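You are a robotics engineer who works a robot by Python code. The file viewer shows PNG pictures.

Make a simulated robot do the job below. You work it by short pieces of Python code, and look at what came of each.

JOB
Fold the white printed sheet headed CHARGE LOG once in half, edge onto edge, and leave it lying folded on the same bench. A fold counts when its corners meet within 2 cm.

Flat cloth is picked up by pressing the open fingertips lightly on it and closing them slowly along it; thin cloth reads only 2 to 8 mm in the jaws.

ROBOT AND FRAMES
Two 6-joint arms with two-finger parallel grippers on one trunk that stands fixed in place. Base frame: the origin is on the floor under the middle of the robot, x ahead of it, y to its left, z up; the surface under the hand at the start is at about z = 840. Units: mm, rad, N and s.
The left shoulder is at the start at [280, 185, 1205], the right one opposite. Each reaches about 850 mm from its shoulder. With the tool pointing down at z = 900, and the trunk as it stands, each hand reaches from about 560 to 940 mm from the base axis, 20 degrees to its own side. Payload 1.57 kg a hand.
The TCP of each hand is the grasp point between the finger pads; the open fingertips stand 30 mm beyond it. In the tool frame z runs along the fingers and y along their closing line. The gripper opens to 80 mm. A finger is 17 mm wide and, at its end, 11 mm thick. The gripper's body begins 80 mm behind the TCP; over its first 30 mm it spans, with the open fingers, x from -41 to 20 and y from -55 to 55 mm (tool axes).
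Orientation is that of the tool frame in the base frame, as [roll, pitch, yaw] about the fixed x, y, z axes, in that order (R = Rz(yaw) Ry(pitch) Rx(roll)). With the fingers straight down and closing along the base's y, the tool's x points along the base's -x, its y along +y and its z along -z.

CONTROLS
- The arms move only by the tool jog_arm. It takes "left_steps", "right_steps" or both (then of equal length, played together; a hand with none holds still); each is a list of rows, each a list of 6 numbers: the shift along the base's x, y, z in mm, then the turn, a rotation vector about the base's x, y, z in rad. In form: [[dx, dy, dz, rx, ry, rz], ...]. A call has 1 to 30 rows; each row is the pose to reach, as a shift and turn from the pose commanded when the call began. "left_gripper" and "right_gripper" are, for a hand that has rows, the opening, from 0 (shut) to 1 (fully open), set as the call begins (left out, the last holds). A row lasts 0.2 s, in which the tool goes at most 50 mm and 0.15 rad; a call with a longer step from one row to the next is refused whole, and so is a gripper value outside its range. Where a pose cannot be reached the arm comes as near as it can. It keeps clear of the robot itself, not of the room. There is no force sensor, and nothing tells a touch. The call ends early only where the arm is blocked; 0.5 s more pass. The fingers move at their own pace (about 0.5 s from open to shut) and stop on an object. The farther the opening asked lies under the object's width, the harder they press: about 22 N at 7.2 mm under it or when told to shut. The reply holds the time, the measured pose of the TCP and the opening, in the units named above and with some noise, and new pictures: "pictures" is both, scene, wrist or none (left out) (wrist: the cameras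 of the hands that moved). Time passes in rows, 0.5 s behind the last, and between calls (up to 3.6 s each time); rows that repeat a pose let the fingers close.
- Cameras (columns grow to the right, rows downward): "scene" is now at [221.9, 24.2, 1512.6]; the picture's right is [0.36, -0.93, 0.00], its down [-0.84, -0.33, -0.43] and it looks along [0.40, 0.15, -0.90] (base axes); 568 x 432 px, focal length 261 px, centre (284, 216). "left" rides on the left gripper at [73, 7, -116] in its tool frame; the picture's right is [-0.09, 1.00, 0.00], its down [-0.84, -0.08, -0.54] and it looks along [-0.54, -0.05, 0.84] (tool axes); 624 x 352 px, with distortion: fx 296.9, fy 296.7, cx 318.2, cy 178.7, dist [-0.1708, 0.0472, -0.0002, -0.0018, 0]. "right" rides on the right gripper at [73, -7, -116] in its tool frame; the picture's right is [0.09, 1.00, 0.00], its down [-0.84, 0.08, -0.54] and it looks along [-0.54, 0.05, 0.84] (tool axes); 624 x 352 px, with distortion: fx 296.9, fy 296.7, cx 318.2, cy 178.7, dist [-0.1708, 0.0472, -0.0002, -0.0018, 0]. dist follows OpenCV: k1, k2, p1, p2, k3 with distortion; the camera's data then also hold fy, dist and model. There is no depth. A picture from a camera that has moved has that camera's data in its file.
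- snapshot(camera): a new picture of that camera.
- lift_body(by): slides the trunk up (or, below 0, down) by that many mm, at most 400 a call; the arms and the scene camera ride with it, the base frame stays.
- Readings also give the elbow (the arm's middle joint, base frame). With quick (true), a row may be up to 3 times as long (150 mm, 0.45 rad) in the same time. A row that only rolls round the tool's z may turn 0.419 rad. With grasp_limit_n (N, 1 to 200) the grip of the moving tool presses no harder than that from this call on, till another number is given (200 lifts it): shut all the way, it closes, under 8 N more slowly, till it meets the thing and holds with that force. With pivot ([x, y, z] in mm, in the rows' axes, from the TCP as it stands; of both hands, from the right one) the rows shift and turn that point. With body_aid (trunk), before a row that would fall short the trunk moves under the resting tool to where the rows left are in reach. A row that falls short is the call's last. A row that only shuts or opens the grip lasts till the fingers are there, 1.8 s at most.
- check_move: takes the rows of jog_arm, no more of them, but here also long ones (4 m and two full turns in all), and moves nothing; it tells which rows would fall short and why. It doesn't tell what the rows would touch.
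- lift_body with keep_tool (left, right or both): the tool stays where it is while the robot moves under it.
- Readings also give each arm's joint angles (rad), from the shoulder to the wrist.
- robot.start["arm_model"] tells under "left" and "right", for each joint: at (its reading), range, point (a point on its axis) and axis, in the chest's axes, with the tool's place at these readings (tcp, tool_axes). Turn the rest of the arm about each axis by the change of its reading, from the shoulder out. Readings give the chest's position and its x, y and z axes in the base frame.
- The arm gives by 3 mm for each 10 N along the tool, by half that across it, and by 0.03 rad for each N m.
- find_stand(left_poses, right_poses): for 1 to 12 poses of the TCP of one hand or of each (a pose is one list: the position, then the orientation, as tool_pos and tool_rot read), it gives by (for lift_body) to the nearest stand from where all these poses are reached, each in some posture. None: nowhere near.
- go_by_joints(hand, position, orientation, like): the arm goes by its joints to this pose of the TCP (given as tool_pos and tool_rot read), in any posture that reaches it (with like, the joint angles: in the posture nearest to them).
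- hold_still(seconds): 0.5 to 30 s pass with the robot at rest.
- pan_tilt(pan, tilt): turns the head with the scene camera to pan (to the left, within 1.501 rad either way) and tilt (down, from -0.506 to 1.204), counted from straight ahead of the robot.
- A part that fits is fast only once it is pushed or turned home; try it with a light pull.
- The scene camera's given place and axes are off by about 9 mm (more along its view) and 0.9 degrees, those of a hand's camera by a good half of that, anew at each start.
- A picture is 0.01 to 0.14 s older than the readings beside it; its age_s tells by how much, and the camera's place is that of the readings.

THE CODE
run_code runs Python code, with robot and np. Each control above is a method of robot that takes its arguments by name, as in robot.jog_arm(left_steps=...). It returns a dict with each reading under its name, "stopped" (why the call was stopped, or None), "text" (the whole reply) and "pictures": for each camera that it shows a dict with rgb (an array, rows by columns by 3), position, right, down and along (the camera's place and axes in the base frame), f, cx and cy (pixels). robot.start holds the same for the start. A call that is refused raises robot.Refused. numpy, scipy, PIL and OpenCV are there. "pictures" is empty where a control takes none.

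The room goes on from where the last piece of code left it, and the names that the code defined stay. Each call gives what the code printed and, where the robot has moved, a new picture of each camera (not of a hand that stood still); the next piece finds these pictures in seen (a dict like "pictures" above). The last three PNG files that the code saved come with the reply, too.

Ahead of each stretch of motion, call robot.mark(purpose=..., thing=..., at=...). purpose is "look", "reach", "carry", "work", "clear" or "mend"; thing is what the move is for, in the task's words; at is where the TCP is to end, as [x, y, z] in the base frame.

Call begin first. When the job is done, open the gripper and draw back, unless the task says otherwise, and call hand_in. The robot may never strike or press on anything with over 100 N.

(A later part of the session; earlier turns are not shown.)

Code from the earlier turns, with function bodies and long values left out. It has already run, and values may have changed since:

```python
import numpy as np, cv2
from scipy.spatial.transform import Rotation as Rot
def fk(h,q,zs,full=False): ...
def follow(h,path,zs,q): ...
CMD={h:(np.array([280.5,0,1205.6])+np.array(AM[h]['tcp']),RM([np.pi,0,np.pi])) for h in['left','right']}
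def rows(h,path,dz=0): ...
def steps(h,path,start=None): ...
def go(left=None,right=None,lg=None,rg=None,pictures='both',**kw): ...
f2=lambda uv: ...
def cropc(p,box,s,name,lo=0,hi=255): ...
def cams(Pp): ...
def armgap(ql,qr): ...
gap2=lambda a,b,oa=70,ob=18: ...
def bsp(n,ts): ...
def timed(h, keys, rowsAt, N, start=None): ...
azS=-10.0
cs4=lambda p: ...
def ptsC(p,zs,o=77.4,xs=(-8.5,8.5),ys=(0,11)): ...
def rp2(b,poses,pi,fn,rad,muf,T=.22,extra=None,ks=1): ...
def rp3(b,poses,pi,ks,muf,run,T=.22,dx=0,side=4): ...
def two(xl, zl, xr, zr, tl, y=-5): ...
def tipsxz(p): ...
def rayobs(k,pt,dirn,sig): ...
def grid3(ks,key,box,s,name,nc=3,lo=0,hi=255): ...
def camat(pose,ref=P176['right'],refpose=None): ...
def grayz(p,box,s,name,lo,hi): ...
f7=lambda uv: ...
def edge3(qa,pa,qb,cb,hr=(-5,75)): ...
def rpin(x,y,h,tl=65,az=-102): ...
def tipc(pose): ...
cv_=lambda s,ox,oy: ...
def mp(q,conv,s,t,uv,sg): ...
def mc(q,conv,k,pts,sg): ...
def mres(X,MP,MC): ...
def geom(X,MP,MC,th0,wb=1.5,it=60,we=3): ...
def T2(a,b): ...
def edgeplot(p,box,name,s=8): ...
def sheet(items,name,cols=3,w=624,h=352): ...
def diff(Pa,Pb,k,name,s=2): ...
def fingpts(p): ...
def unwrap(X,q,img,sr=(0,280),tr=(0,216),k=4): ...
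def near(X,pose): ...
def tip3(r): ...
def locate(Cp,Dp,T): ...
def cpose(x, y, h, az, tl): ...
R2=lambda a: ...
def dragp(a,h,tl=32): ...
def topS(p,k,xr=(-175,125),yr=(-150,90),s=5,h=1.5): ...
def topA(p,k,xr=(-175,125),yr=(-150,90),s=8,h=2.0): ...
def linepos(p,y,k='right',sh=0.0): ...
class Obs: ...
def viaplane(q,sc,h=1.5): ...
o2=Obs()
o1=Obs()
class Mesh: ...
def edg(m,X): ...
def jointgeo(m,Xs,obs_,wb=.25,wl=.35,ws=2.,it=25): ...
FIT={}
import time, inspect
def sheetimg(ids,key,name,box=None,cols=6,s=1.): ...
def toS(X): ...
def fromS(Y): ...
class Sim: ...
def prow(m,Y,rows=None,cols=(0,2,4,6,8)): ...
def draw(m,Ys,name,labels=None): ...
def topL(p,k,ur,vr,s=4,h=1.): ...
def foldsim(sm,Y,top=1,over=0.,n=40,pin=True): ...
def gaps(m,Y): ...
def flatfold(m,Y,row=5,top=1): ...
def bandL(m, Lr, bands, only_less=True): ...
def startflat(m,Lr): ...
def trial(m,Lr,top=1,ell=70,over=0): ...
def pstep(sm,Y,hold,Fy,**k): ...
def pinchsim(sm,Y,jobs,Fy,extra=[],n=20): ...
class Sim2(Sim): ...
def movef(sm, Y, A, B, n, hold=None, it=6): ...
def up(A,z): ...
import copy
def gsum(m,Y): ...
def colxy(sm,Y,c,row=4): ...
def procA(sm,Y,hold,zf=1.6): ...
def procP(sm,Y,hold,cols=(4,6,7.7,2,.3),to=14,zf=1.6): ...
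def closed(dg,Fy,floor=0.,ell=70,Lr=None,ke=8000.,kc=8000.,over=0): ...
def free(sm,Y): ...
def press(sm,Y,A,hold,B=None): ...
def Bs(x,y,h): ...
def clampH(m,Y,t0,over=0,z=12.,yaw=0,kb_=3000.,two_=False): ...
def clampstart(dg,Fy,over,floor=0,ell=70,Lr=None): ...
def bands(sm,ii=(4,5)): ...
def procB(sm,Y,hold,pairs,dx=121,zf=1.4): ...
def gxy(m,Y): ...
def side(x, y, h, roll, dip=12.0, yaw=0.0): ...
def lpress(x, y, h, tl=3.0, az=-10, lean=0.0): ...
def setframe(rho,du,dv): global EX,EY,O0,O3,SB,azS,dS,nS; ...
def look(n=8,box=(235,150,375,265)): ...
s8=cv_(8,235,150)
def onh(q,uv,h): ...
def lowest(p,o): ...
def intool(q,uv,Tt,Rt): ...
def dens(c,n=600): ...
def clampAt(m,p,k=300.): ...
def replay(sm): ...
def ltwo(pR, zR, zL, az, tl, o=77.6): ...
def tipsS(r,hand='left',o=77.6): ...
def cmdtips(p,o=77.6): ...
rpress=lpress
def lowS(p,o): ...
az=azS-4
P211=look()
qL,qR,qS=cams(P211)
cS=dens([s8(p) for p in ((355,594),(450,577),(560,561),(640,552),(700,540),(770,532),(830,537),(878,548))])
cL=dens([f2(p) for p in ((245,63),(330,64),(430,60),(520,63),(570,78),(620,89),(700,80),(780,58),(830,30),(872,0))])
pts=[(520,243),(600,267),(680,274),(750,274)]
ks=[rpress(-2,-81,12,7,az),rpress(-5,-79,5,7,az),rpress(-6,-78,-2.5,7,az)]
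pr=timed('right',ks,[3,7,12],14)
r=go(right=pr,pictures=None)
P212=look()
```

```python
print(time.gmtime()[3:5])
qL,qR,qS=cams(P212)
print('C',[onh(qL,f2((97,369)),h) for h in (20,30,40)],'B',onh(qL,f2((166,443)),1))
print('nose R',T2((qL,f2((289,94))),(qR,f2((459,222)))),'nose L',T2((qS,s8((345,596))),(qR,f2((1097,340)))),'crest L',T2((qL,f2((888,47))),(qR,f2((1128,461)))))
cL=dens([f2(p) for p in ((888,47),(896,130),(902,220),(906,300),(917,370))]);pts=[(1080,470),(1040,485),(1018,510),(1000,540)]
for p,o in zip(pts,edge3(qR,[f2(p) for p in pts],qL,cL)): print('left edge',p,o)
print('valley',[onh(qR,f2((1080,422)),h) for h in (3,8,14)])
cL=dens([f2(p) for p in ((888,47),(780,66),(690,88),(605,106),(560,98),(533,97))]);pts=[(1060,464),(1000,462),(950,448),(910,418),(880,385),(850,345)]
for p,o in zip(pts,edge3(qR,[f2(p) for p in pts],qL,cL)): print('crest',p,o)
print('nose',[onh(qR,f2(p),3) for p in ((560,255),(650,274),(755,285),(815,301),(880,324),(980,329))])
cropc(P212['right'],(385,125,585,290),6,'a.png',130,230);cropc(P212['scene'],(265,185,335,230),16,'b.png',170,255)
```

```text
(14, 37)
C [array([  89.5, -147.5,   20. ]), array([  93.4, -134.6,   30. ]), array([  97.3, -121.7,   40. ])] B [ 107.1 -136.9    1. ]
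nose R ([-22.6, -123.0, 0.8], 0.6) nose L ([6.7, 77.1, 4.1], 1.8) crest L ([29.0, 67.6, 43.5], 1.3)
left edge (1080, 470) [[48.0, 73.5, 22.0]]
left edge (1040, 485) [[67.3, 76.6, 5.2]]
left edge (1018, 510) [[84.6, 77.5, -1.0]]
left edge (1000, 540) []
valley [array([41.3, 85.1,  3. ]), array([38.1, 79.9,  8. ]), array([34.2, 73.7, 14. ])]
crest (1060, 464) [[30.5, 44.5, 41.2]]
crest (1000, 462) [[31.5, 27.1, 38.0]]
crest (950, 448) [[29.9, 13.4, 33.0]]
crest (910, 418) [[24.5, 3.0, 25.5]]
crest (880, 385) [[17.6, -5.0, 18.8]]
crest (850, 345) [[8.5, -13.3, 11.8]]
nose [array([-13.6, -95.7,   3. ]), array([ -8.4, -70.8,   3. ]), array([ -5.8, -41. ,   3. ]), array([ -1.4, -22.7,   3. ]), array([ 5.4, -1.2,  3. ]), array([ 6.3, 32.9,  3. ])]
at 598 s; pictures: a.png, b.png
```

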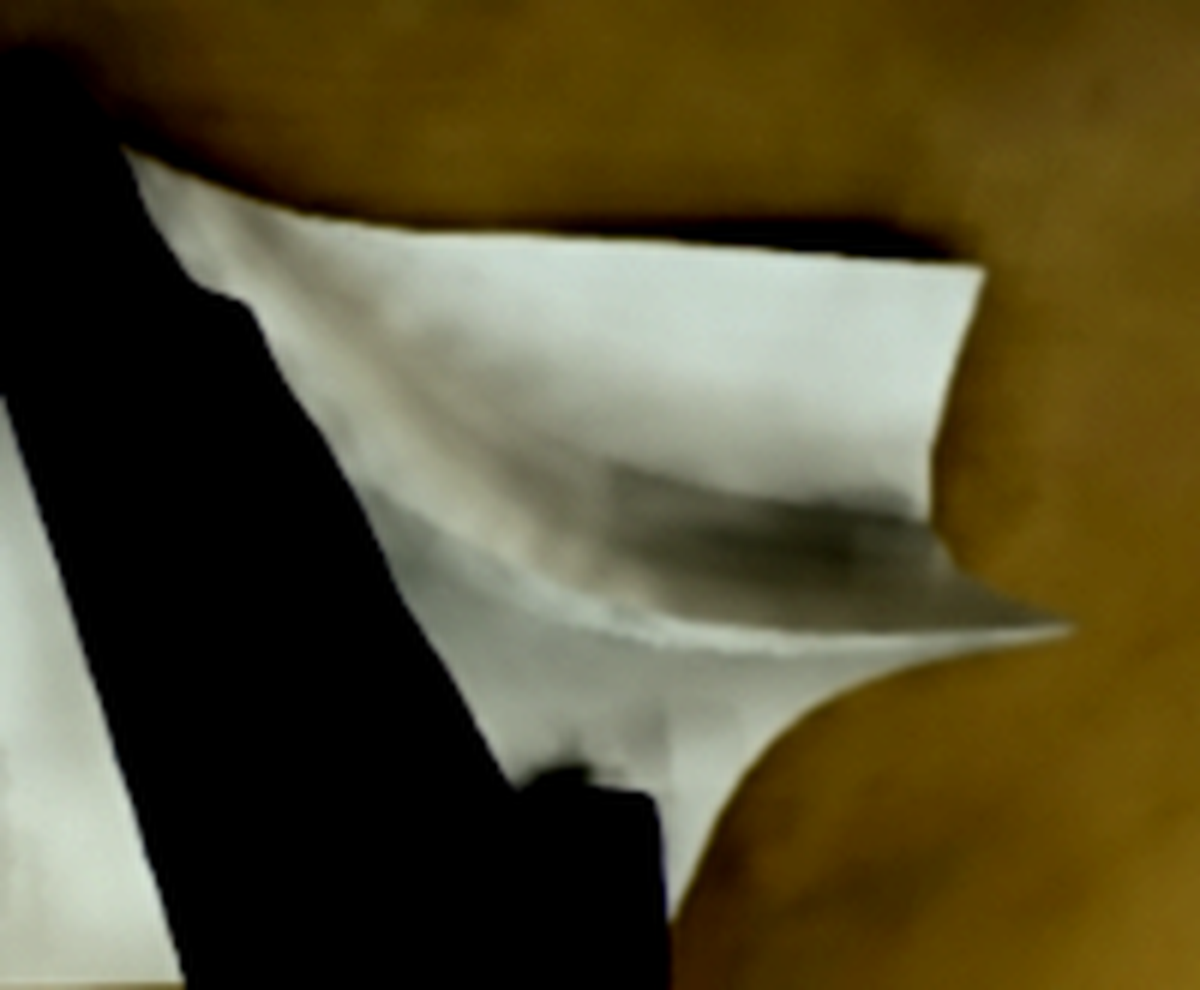

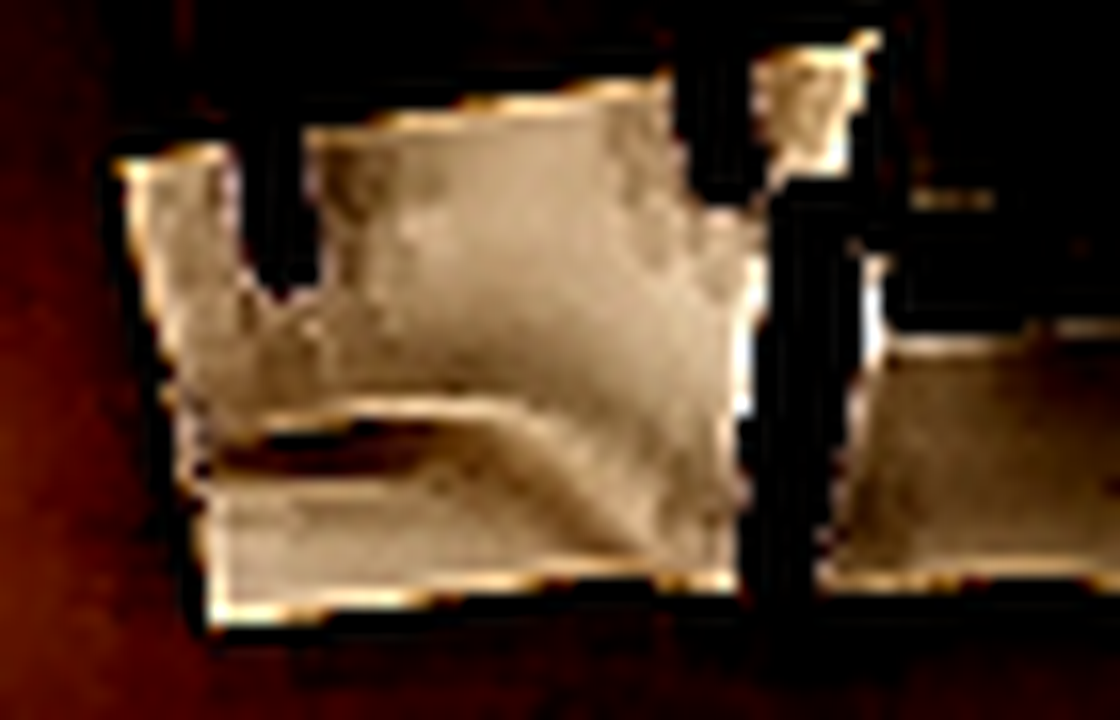

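```python
FRN=(-1.6,-67.1,.8)
bsp0=bsp
def crm(n,ts):
    M=np.zeros((len(ts),n+2))
    for r_,t in enumerate(ts):
        i=min(int(t),n-2);a=t-i;M[r_,i:i+4]=np.array([-a**3+2*a*a-a,3*a**3-5*a*a+2,-3*a**3+4*a*a+a,a**3-a*a])/2
    E=np.zeros((n+2,n));E[1:-1]=np.eye(n);E[0,:2]=[2,-1];E[-1,-2:]=[-1,2];return M@E
setframe(0,0,0);FIT2={};t0=time.time();m0,Xs0,_=FIT[0]
for nm,sk in (('bs',bsp0),('cr',crm)):
    for ni,nj in ((9,7),(11,9),(10,8),(8,7)):
        for dg in ((0,1,2,3) if ni==9 else (0,1)):
            m=Mesh(ni,nj,dg);bsp=bsp0;Xi=[m0.at(m.R[:,0],m.R[:,1])@X for X in Xs0];bsp=sk
            Xs,Lr,rm=jointgeo(m,Xi,[o1,o2],it=14);FIT2[nm,ni,dg]=(m,Xs,Lr)
            cost=[np.sum(12.5*(np.sqrt(1+(m.res(X,o)[0]/2.5)**2)-1)) for X,o in zip(Xs,(o1,o2))]
            print(nm,ni,nj,dg,np.round(rm,2),np.round(cost),'short',round(np.maximum(m.L0-Lr,0).sum()*m.w/27),'bend',round(sum(((m.K@X)**2).sum() for X in Xs),1),round(time.time()-t0))
bsp=bsp0;setframe(*FRN)
```

```text
bs 9 7 0 [0.59 0.75] [ 57. 107.] short 297 bend 35.5 0
bs 9 7 1 [0.62 0.88] [ 63. 141.] short 259 bend 36.4 1
bs 9 7 2 [0.57 0.99] [ 54. 169.] short 291 bend 31.8 1
bs 9 7 3 [0.56 0.76] [ 52. 108.] short 263 bend 37.1 1
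bs 11 9 0 [0.54 0.73] [ 48. 100.] short 283 bend 45.1 2
bs 11 9 1 [0.5  0.67] [42. 85.] short 222 bend 53.9 2
bs 10 8 0 [0.53 0.75] [ 46. 108.] short 300 bend 39.4 3
bs 10 8 1 [0.5  0.76] [ 43. 109.] short 265 bend 36.5 3
bs 8 7 0 [0.67 1.11] [ 73. 224.] short 314 bend 30.0 3
bs 8 7 1 [0.68 1.12] [ 75. 230.] short 283 bend 28.2 3
cr 9 7 0 [0.51 0.68] [44. 85.] short 310 bend 27.3 4
cr 9 7 1 [0.48 0.67] [38. 84.] short 248 bend 31.5 4
cr 9 7 2 [0.47 0.67] [37. 84.] short 304 bend 23.8 4
cr 9 7 3 [0.47 0.67] [37. 84.] short 276 bend 28.0 4
cr 11 9 0 [0.5  0.68] [40. 86.] short 275 bend 40.9 5
cr 11 9 1 [0.45 0.56] [34. 63.] short 234 bend 43.3 6
cr 10 8 0 [0.48 0.59] [39. 69.] short 308 bend 34.0 6
cr 10 8 1 [0.47 0.61] [37. 73.] short 272 bend 29.9 6
cr 8 7 0 [0.6  1.05] [ 60. 196.] short 329 bend 25.1 6
cr 8 7 1 [0.62 0.96] [ 65. 175.] short 305 bend 21.9 7
at 598 s; pictures: none, as the robot has not moved
```

```python
def mk(m,Lr,ell=70,ke=1500.,Fy=1e9,floor=0.):
    sm=Sim2(m,Lr,ell,ke=ke).setup(Fy,floor);sm.kb=ell**3/(60322/m.N);sm.H0=np.kron(m.Q,np.eye(3))*sm.kb;return sm
setframe(-20,-70,3);outs=[];labs=[]
for dg in range(4):
    m,Xs,Lr=FIT2['cr',9,dg];print('diag',dg);m.show(Lr)
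    sm=mk(m,Lr);o=replay(sm);outs.append(o[1]);labs.append(str(dg))
    for Y in o: G=Y.reshape(9,7,3);print('   D',np.round(G[-1,0]),'A',np.round(G[0,0]),'B',np.round(G[0,-1]))
draw(m,outs,'a.png',labs);setframe(*FRN)
```

```text
diag 0
0-1  98 100 100 100  99 100  99 |d  99 100  99 100 100 100 |row 100 101 101 101 101 101
1-2  99  99  99 100 100 100  99 |d 100  99  97  99 100  99 |row 100 100 100 100 101 100
2-3  98  99  91  93 100 100  91 |d 100  94  92  97  97  88 |row 100  99  99  99  99  98
3-4  89  85  88  87  88  85  86 |d  97  90  93  95  91  84 |row 100  96  99  98  99  99
4-5  99  92  88  76  70  62  70 |d  98  93  90  91  82  79 |row  99  99  99  99  98 100
5-6  99  88  85  89  96  92 100 |d  97  94  92  97  99  94 |row 100 100 100 100  97 100
6-7  99  93  95  99  99  98 100 |d  99  97  99 100 100  96 |row 101 100 100 100 100 100
7-8  99  97  97  98 100  98 100 |d 100  99  99 100  99  94 |row 100 100 100 100 100  97
   D [67. 82. 68.] A [111.  71.   1.] B [ 103. -145.    1.]
   D [106.  74.   7.] A [111.  72.   1.] B [ 105. -145.    1.]
diag 1
0-1  98 100  99  99  99 100 100 |d 100 100 100 100 100  99 |row 100 101 101 101 101 101
1-2  99  99  97  96  99  99 100 |d  99 100 100 100 100  99 |row 101 101 100 100 100  99
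2-3 100  99  91  92  99 100  86 |d 100 100  99  97 100 101 |row 101 100 100 100  98  93
3-4  93  84  86  89  86  84  75 |d  94  95  95  92  94  98 |row 100  98  99  99  98  99
4-5  99  95  90  75  81  64  84 |d 100  96  91  84  92  96 |row  99  99  99 100 100  99
5-6  98  88  85  88  98  90 100 |d  98  93  96  97  94 100 |row 100  97 100 100 100  99
6-7  97  93  98  99 100 100 101 |d 100  98  98  99  99 100 |row 101 100 100 100 100  99
7-8  97  97  98  98 100  99 100 |d 100  99 100 100 100 100 |row 100 100 100 100 100  97
   D [ 32.  67. 144.] A [111.  72.   1.] B [ 103. -145.    1.]
   D [143.  60.  49.] A [111.  71.   1.] B [ 100. -146.    2.]
diag 2
0-1  99 100  99 100  98 100 100 |d  99 100  98 100 100  99 |row 101 101 101 101 101 101
1-2  99  99  97  96  98  99 100 |d 100  99 100  99  99 100 |row 100 101 101 101 100  99
2-3 100  99  91  92  98 100  89 |d 100 100  93  97  99 101 |row 100 100 100 100 100  93
3-4  89  85  86  90  80  85  80 |d  93  89  96  92  93  82 |row 101  96  99  98  99  99
4-5  99  94  90  76  59  61  73 |d  97  96  93  84  81  92 |row  99 100 100 100  99 100
5-6  98  88  85  90  94  91 101 |d  97  94  94  99  96  94 |row 100 100 100 100 100 100
6-7  98  94  95  99  99 100 100 |d  98  96  99  98 100 100 |row 101 100 100 100 100  99
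7-8  98  98  98  98  99  99 100 |d  99  99 100  99 100  95 |row 100 100 100 100 100  98
   D [  7.  55. 155.] A [111.  74.   1.] B [ 107. -144.    1.]
   D [123.  47. 103.] A [112.  68.   1.] B [  93. -148.    1.]
diag 3
0-1  98 100  99  98  99  99  99 |d 100 100 100 100 100 100 |row 100 101 101 101 101 100
1-2  98  98  98  98  99 100  99 |d 100 100  97 100 100 100 |row 100 101 101 100 100 100
2-3  99 100  90  92  99  99  93 |d  99  95  99  98 100  89 |row 100 100 100 100  96  98
3-4  92  84  87  87  87  84  84 |d  97  94  93  91  90 100 |row 100  98  98  98  98  99
4-5  99  94  88  72  79  61  82 |d  98  94  91  92  90  77 |row  99 100 100 100 100  98
5-6  98  88  85  89  97  92 101 |d  96  93  91  98  99 100 |row 100  99 100  99  99 100
6-7  98  93  94  97 100 100 101 |d  99  97  99  99  99  98 |row 101 100 100 100 100 100
7-8  98  98  97  98 100  98  99 |d  99  98  99  99 100 100 |row 100 100 100 100 100  96
   D [64. 80. 92.] A [111.  68.   4.] B [  96. -147.   14.]
   D [112.  73.  11.] A [111.  69.   1.] B [  97. -147.   14.]
at 598 s; pictures: a.png
```

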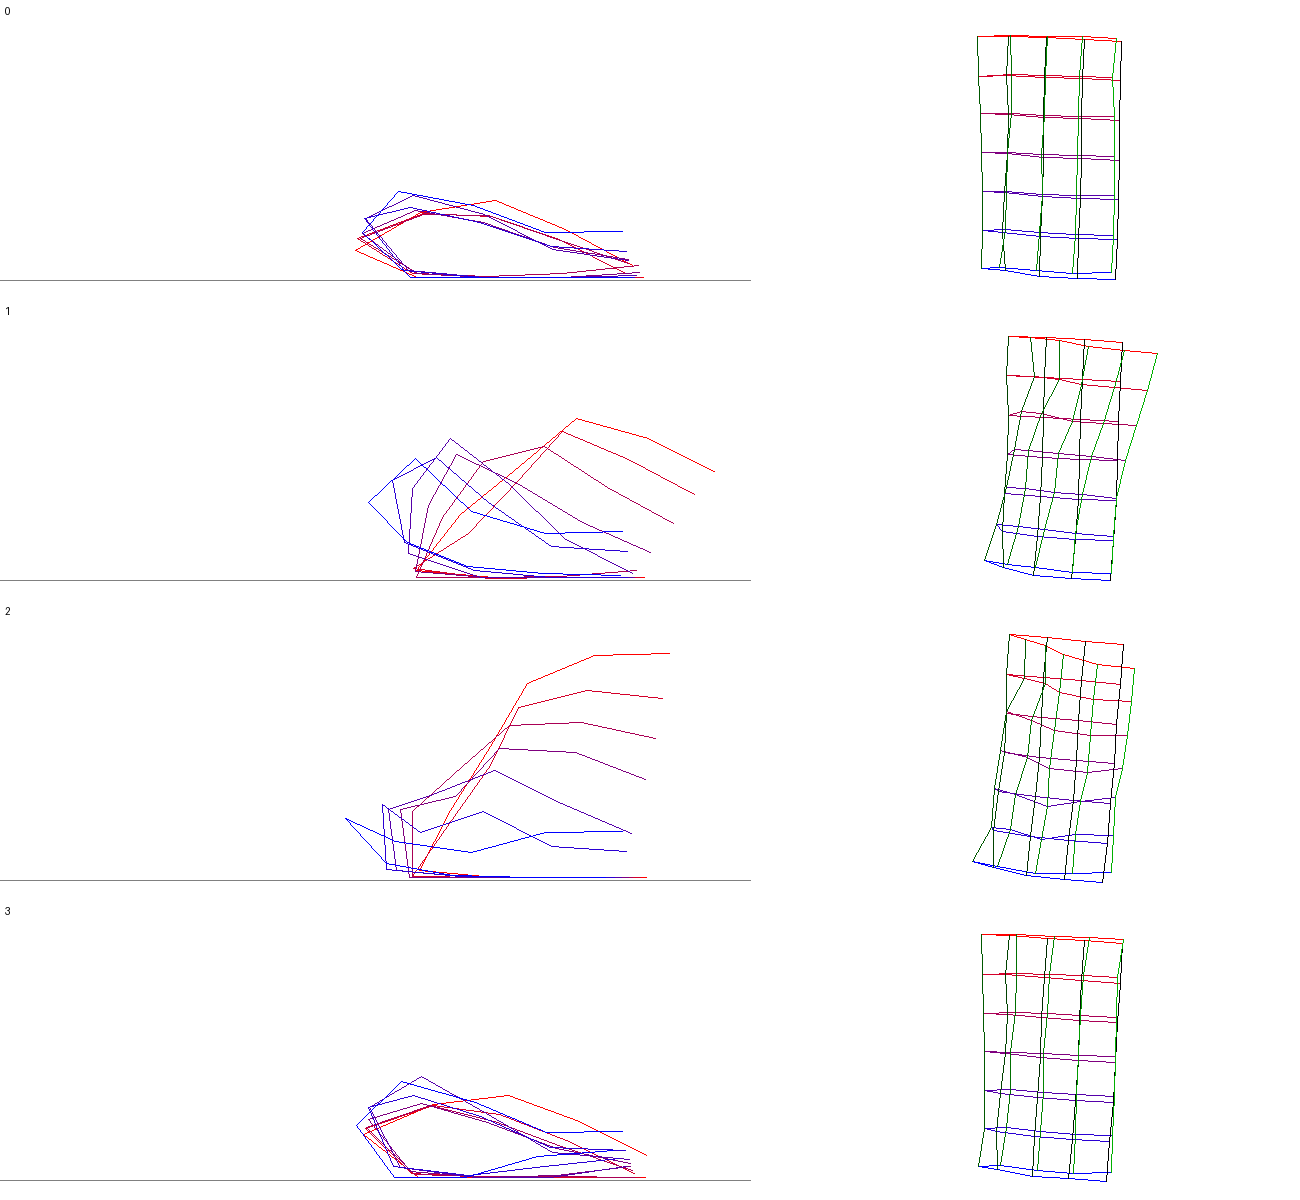

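```python
def pinH(m,Y,k=3000.,o=(7,6),t_=(32,120),s_=(26,23)):
    hold=[]
    for oo,t,s in zip(o,t_,s_):
        p=np.array([108-s,79-t,1.]);hold+=[(m.lin(s,t),p,k),(m.lin(279.4-s-oo,t),p+[0,0,2.2],k)]
    return hold
def blend(sm,Y,H1,n=25,extra=[]):
    P0_=[h[0]@Y for h in H1]
    for k in range(1,n+1):
        for _ in range(2): Y=sm.step(Y,extra+[(h[0],p+(h[1]-p)*k/n,min(h[2],300.)) for h,p in zip(H1,P0_)],visc=.02)
    return sm.relax(Y,extra+H1,n=40,visc=.02)
def state210(m,Lr,ell=70):
    setframe(-20,-70,3);sm=mk(m,Lr,ell);Y=replay(sm)[1];setframe(*FRN)
    a=Y[0]-Y[m.nj-1];th=np.arctan2(a[0],a[1]);Rz=Rot.from_euler('z',th).as_matrix();Y=(Y-Y[m.nj-1]*[1,1,0])@Rz.T+[108,-137,0]
    hold=pinH(m,Y);Y=blend(sm,Y,hold);return sm,Y,hold
def rtips(x,y,h,yaw=0): 
    a=np.radians(yaw);return [(x+sg*45.5*np.sin(a),y+sg*45.5*np.cos(a),h,8.5,5.5) for sg in (1,-1)]
def runf(sm,Y,keys,hold,it=8,d=1.2):
    for A,B in zip(keys,keys[1:]):
        n=int(np.ceil(np.abs(np.array(A)-np.array(B)).max()/d));Y=movef(sm,Y,A,B,max(n,1),hold,it)
    return Y
t0=time.time();m,Xs,Lr=FIT2['cr',9,1];sm,Y0,hold=state210(m,Lr);outs=[Y0];ST={}
for Fy in (100,1500):
    s2=copy.copy(sm);s2.Lr=sm.Lr.copy();s2.ke=s2.kc=6000.;Y=s2.relax(Y0,hold,n=10,visc=.02);s2.Fy=Fy
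    Y=runf(s2,Y,[rtips(15,-84,60,4),rtips(13,-84,43,4),rtips(5,-84,29,4),rtips(1,-84,19,4)],hold);Y1=Y
    Y=runf(s2,Y,[rtips(1,-84,19,4),rtips(-2,-81,12,4),rtips(-5,-79,5,4),rtips(-5,-79,1.6,4)],hold,d=.5);Y=movef(s2,Y,rtips(-5,-79,1.6,4),rtips(-5,-79,1.6,4),40,hold)
    ST[Fy]=(s2,Y);outs+=[Y] if Fy==100 else [Y1,Y];print(Fy,np.round(np.array(s2.Nf)/1300,1),gaps(m,Y),time.time()-t0);m.show(s2.Lr)
draw(m,outs,'a.png')
```

```text
100 [9.  7.7] D-A [ 7. -0.  2.] 8 C-B [3. 2. 9.] 10 H 35 2.3974854946136475
0-1  98 100  99  99  99 100 100 |d 100 100 100 100 100  98 |row 100 101 100 100 101 101
1-2  99  98  97  96  99  99 100 |d  99 100 100  99 100  99 |row 101 101 100 100 100  99
2-3 100  99  91  92  98 100  86 |d 100 100  99  96 100 100 |row 101 100 100  99  98  93
3-4  93  84  75  58  60  49  75 |d  94  95  90  87  93  92 |row 100  98  97  90  95  99
4-5  99  95  90  75  73  64  70 |d  98  96  88  84  75  85 |row  99  99  97  95  96  98
5-6  98  88  85  88  96  90 100 |d  96  93  94  94  92  96 |row 100  97  99  99  99  99
6-7  97  93  98  99 100 100 101 |d 100  97  97  97  99 100 |row 101 100 100 100  99  99
7-8  97  97  98  98  98  99 100 |d 100  97  99  99 100 100 |row 100 100 100 100 100  97
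1500 [10.1  9.7] D-A [ 7. -0.  2.] 8 C-B [-13.  19.  55.] 60 H 56 3.5274035930633545
0-1  98 100  99  99  99 100 100 |d 100 100 100 100 100  99 |row 100 101 101 101 101 101
1-2  99  99  97  96  99  99 100 |d  99 100 100 100 100  99 |row 101 101 100 100 100  99
2-3 100  99  91  92  99 100  86 |d 100 100  99  97 100 101 |row 101 100 100 100  98  93
3-4  93  84  86  69  70  59  75 |d  94  95  93  92  94  94 |row 100  98  99  96  96  99
4-5  99  95  90  75  76  64  66 |d 100  96  91  84  81  90 |row  99  99  99  89 100  99
5-6  98  88  85  88  98  90 100 |d  98  93  96  92  94  99 |row 100  97 100 100  94  99
6-7  97  93  98  99 100 100 101 |d 100  97  98  98  99 100 |row 101 100 100 100 100  99
7-8  97  97  98  98 100  99 100 |d 100  99 100 100 100 100 |row 100 100 100 100 100  97
at 598 s; pictures: a.png
```

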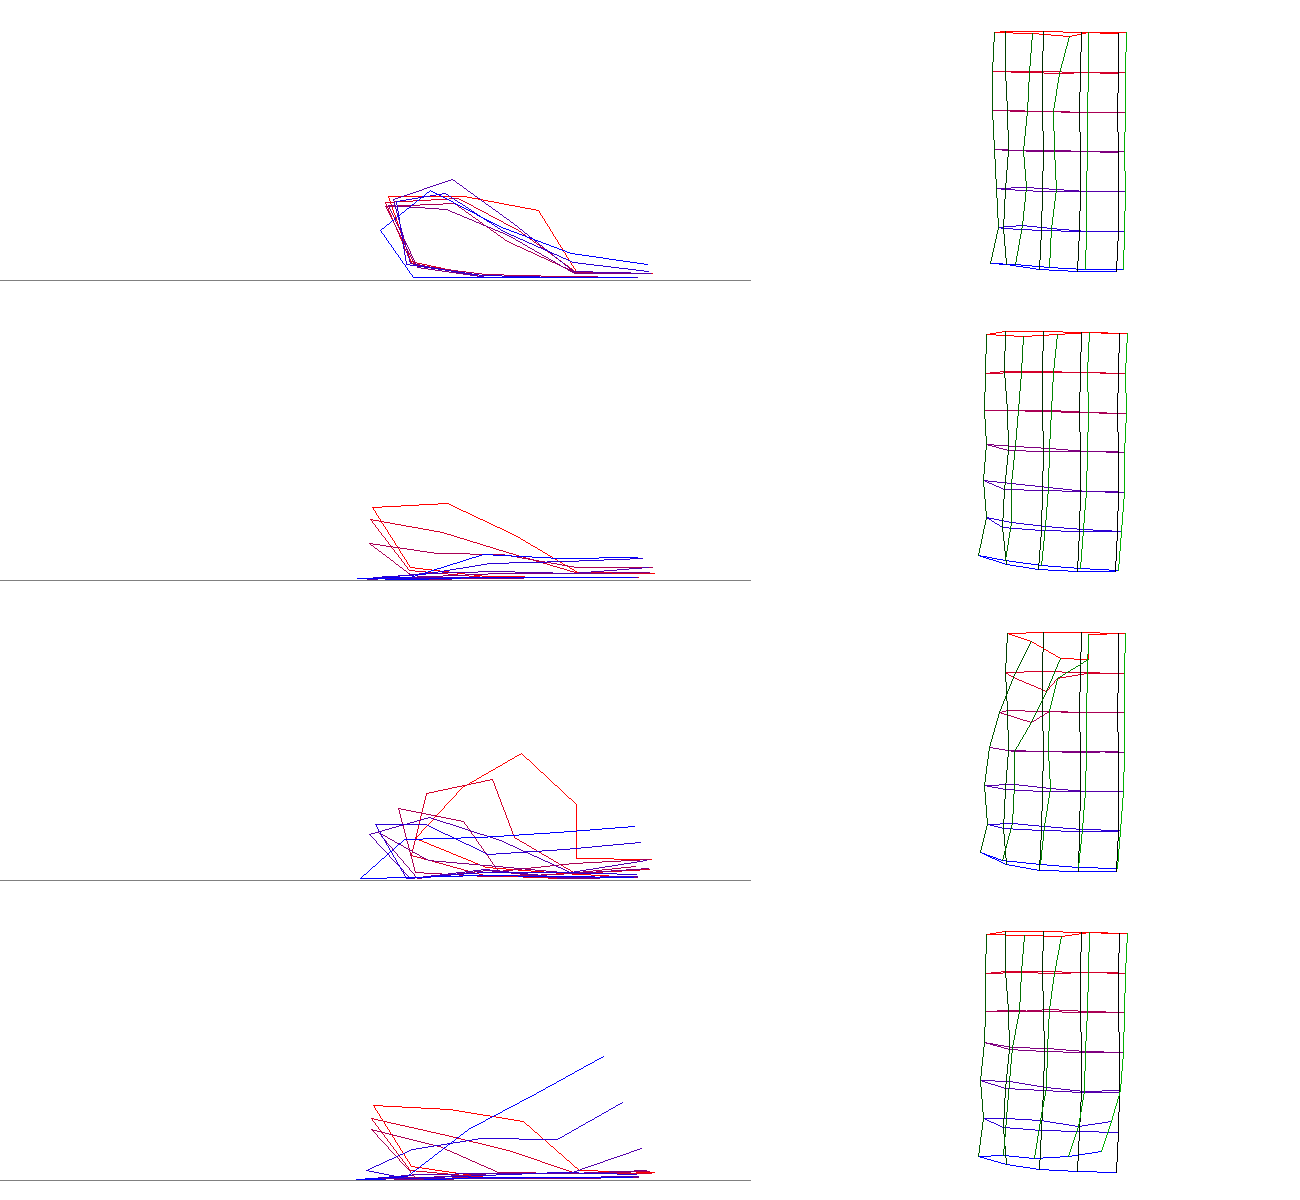

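```python
ks=[rpress(-6,-78,8,7,az),rpress(-5,-76,40,7,az),rpress(2,-52,72,6,az),rpress(14,-2,82,5,az),rpress(20,14,80,5,az)]
pr=timed('right',ks,[2,5,8,12,14],14);ql=np.array(r['left_joint angles']);Q_=follow('right',pr,1274.7,np.array(r['right_joint angles']))
print(steps('right',pr),min(gap2(CMD['left'],p,80,80) for p in pr),min(armgap(ql,q) for q,e in Q_))
A_=fk('left',ql,1274.5,True)[2];B_=fk('right',Q_[-1][0],1274.5,True)[2];print(np.round(A_),np.round(B_))
print(robot.check_move(right_steps=rows('right',pr))['text'])
```

```text
(np.float64(15.392178236519621), 0.007287701544349744) 52.28183976897304 117.86436624049838
[[ 280.  185. 1175.]
 [ 280.  185. 1275.]
 [ 379.  194. 1274.]
 [ 607.  215. 1238.]
 [ 685.  223. 1175.]
 [ 784.  232. 1004.]
 [ 738.  201.  961.]] [[ 280. -185. 1175.]
 [ 280. -185. 1275.]
 [ 338. -129. 1332.]
 [ 487.   16. 1437.]
 [ 533.   61. 1361.]
 [ 581.  108. 1174.]
 [ 575.  105. 1104.]]
every row is in reach
at 598 s; pictures: scene
```

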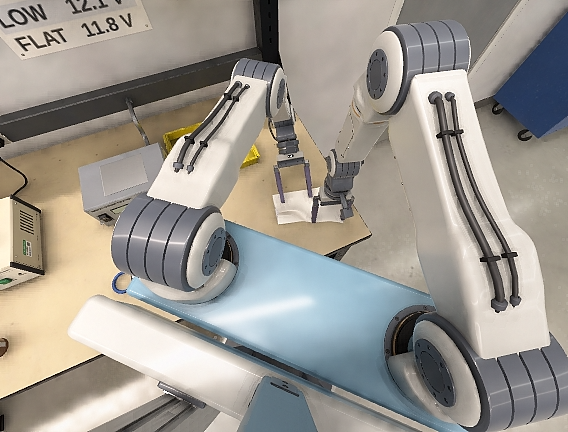

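```python
import time
P213=look()
print(CMD)
print(len(pr), pr[-1])
```

```text
{'left': (array([634.56, 132.84, 863.47]), array([[-0.51, -0.56, -0.65],
       [-0.35,  0.83, -0.44],
       [ 0.79, -0.  , -0.62]])), 'right': (array([590.01,   7.4 , 867.58]), array([[-0.88, -0.46, -0.11],
       [-0.46,  0.89, -0.06],
       [ 0.12, -0.  , -0.99]]))}
14 (array([563.07,  98.92, 950.19]), array([[-0.88, -0.46, -0.08],
       [-0.46,  0.89, -0.04],
       [ 0.09,  0.  , -1.  ]]))
at 598 s; pictures: scene.png, left.png, right.png
```

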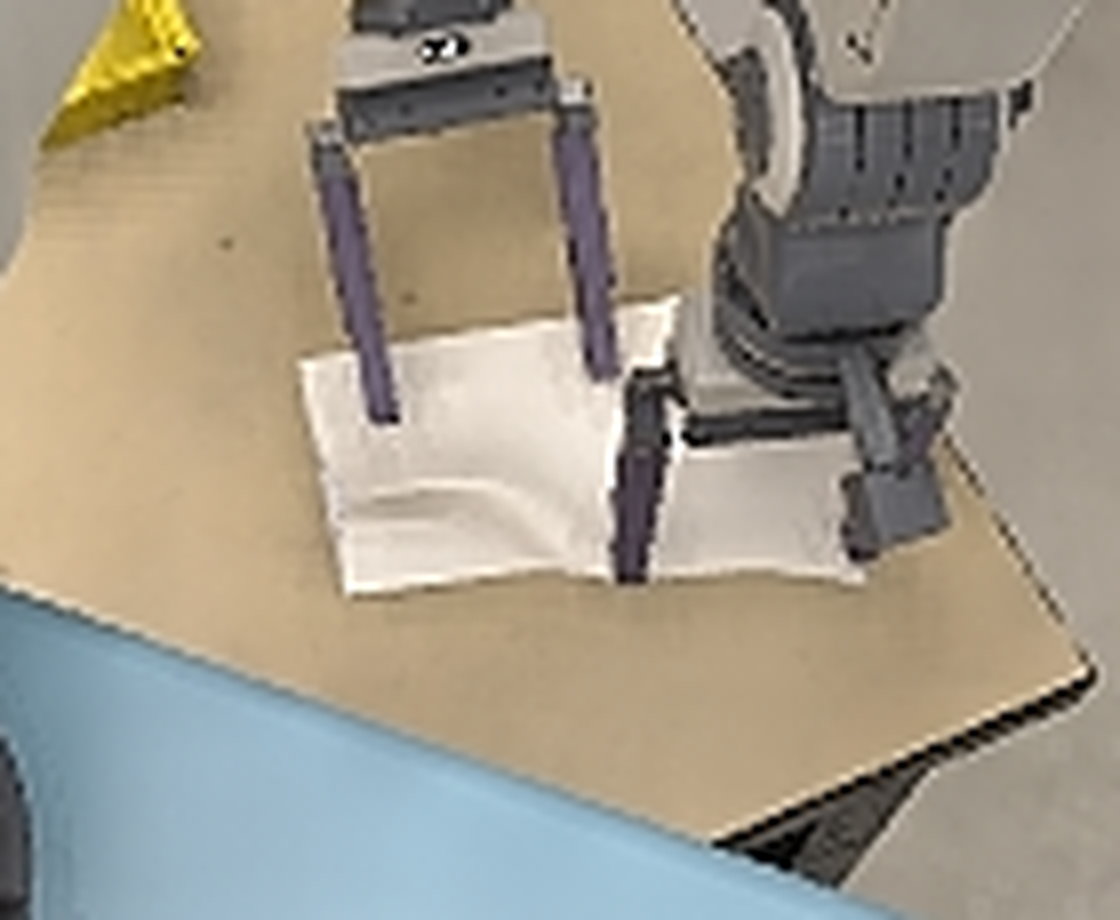

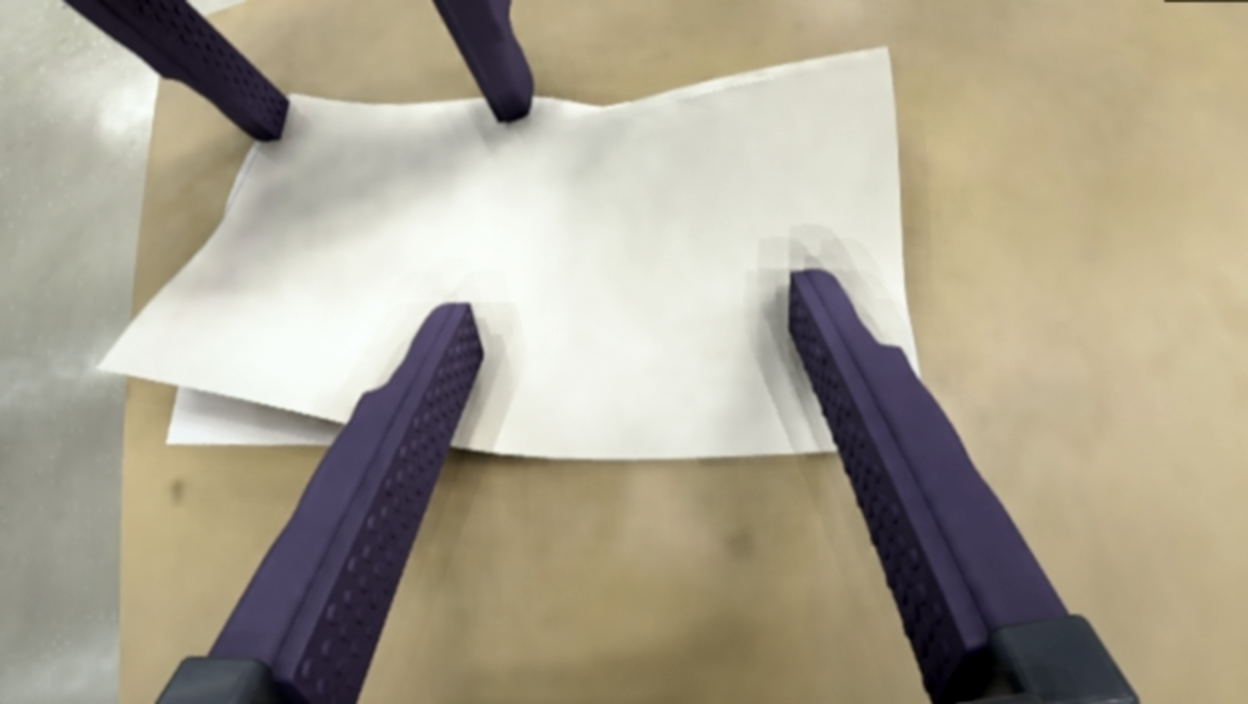

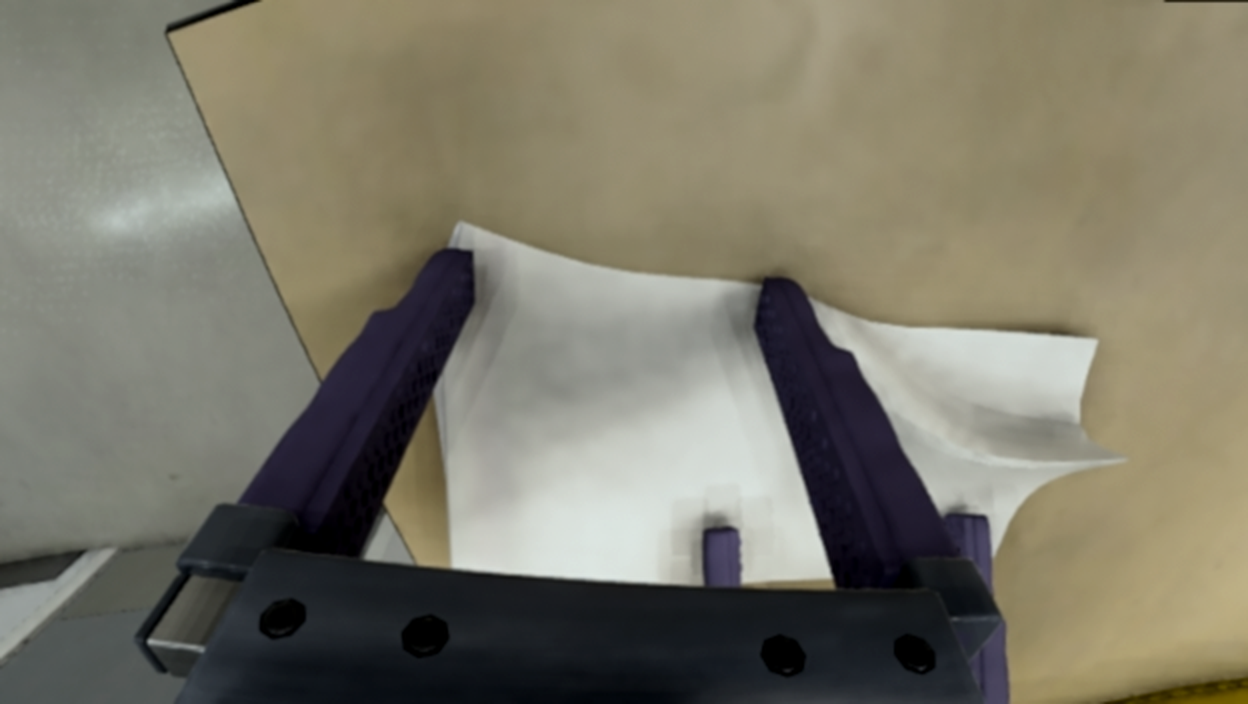

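```python
robot.mark(purpose='reach',thing='left part of the fold of the CHARGE LOG sheet',at=[float(v) for v in pr[-1][0]])
r=go(right=pr)
print(r['stopped'])
P214=look()
```

```text
t 601.3 stopped None chest [279.1, 0.1, 1274.8]
left tip [ 32.64 -68.42   7.76] err [ 0.68 -1.38  2.93] rot err mrad [ 1.22  5.3  -3.33] open 79.7 q [0.093, 1.574, 0.0, 1.042, 0.396, 1.389, 0.248]
right tip [-22.66 -45.39  81.03] err [-0.07  0.46  1.01] rot err mrad [3.76 3.87 1.1 ] open 80.0 q [-0.771, 0.949, 0.0, 1.847, 0.07, 0.431, 0.227]
None
at 601 s; pictures: scene, right, scene.png, left.png, right.png
```

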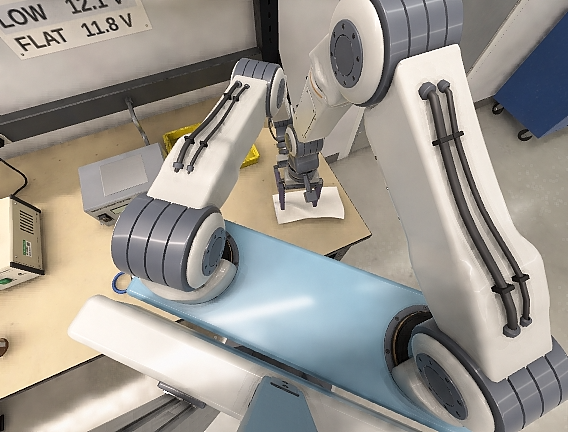

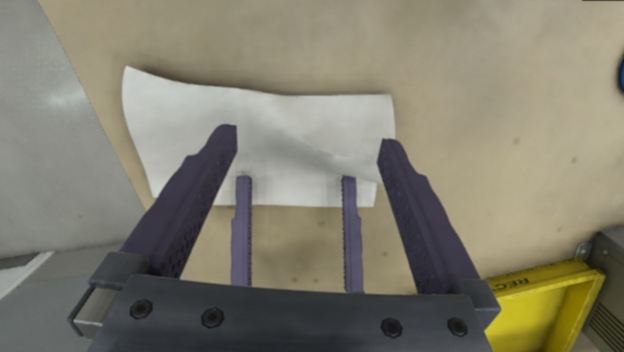

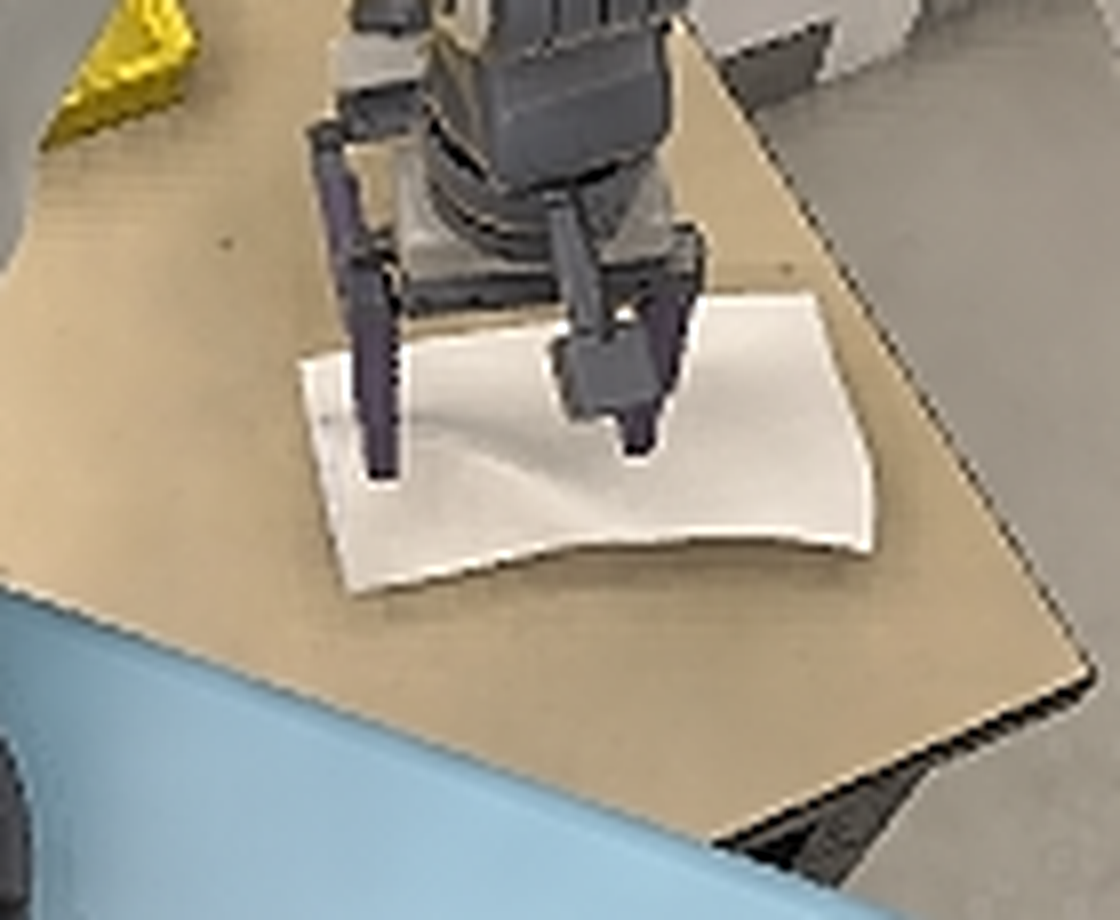

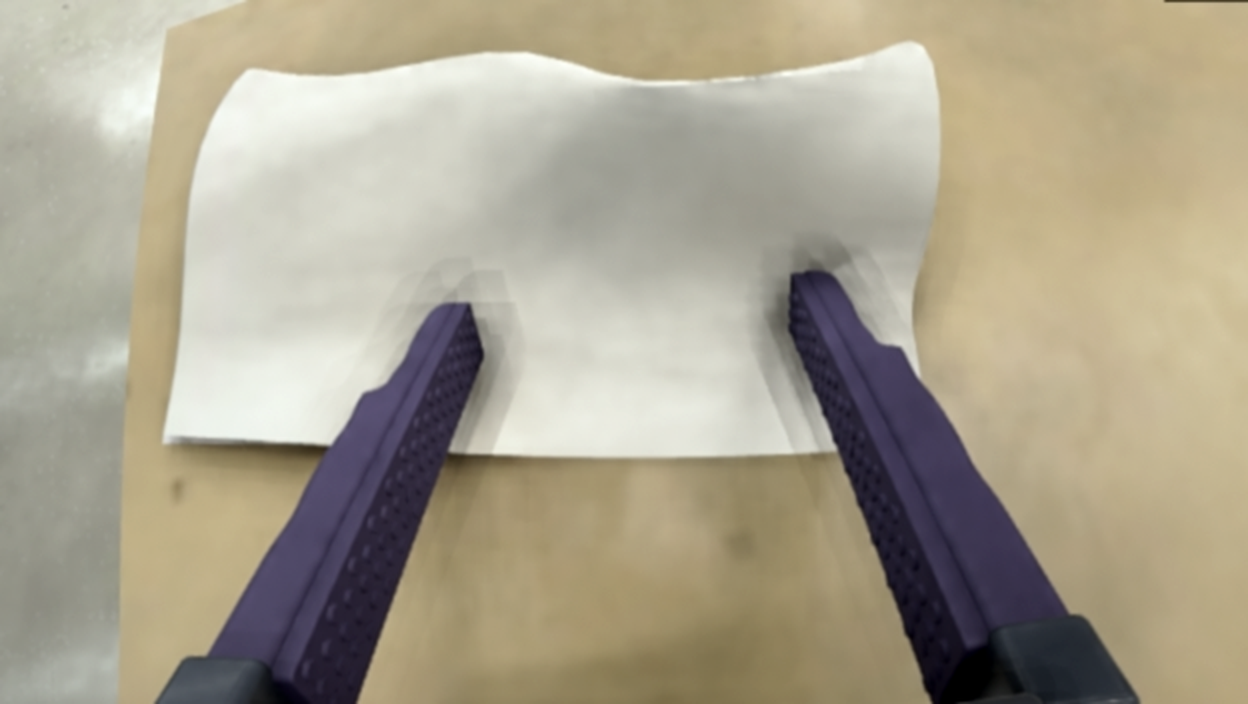

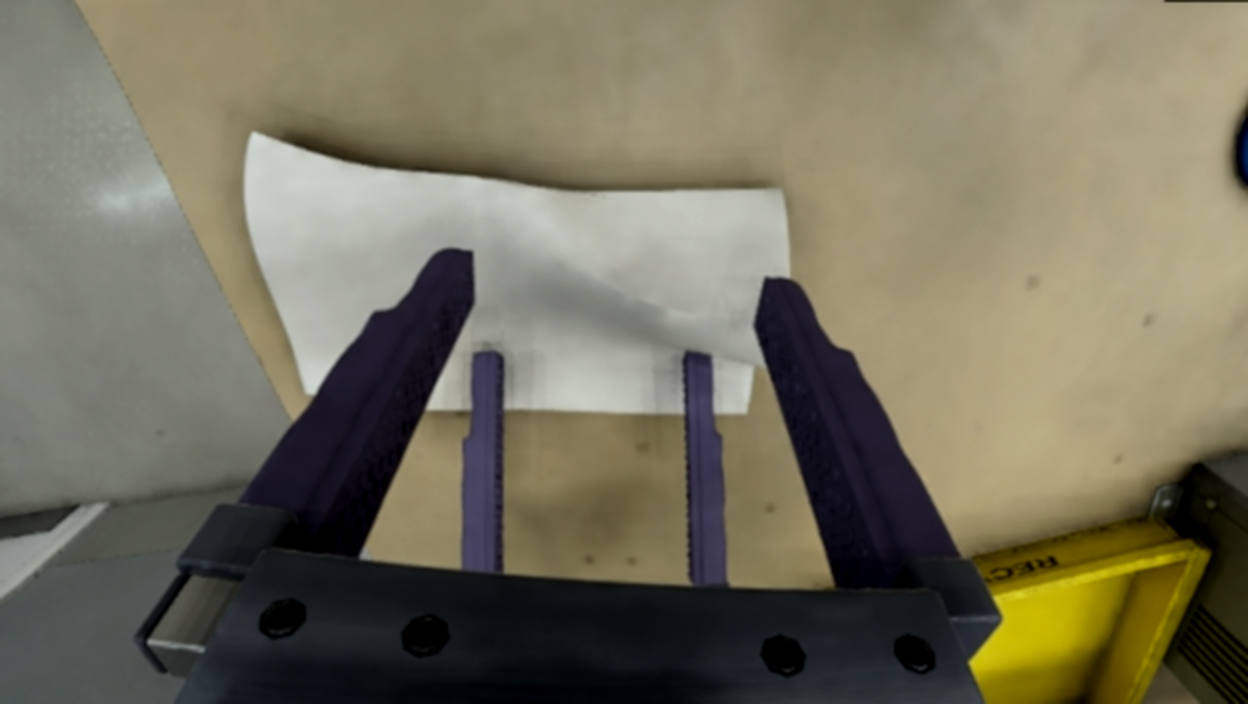

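```python
import inspect
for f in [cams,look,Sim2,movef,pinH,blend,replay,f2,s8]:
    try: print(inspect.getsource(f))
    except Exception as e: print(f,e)
cropc(P214['right'],(220,70,420,220),6,'r.png',60,230)
cropc(P214['left'],(300,0,500,240),5,'l.png',80,255)
cropc(P214['scene'],(265,180,355,235),14,'s.png',130,255)
```

```text
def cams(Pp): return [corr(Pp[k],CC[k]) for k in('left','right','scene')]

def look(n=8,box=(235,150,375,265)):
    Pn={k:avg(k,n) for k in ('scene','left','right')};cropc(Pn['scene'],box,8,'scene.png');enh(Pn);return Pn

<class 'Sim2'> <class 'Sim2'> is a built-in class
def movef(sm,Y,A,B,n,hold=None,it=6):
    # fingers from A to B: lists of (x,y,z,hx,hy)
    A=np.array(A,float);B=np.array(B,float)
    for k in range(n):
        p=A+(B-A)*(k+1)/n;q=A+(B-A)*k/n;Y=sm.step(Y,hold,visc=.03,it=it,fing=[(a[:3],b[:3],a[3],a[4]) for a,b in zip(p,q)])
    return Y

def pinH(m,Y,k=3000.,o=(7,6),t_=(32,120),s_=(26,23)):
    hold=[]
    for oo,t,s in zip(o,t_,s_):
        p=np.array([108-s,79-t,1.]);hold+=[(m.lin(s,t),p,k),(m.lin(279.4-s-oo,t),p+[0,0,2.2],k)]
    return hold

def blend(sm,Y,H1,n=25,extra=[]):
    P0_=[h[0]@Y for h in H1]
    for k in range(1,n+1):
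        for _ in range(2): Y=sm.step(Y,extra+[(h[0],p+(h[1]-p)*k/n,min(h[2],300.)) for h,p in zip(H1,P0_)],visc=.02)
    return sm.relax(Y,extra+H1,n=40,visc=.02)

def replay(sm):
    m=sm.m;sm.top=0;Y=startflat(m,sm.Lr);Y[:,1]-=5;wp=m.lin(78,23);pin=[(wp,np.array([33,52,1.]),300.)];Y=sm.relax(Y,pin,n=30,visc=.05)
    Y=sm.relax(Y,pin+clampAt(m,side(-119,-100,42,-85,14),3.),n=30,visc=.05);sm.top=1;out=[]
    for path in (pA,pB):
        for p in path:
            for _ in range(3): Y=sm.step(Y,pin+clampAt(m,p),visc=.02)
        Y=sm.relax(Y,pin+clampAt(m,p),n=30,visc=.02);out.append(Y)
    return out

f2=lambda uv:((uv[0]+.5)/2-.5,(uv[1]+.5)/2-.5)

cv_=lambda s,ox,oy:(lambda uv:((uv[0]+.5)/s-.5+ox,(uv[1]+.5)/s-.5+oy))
at 601 s; pictures: r.png, l.png, s.png
```

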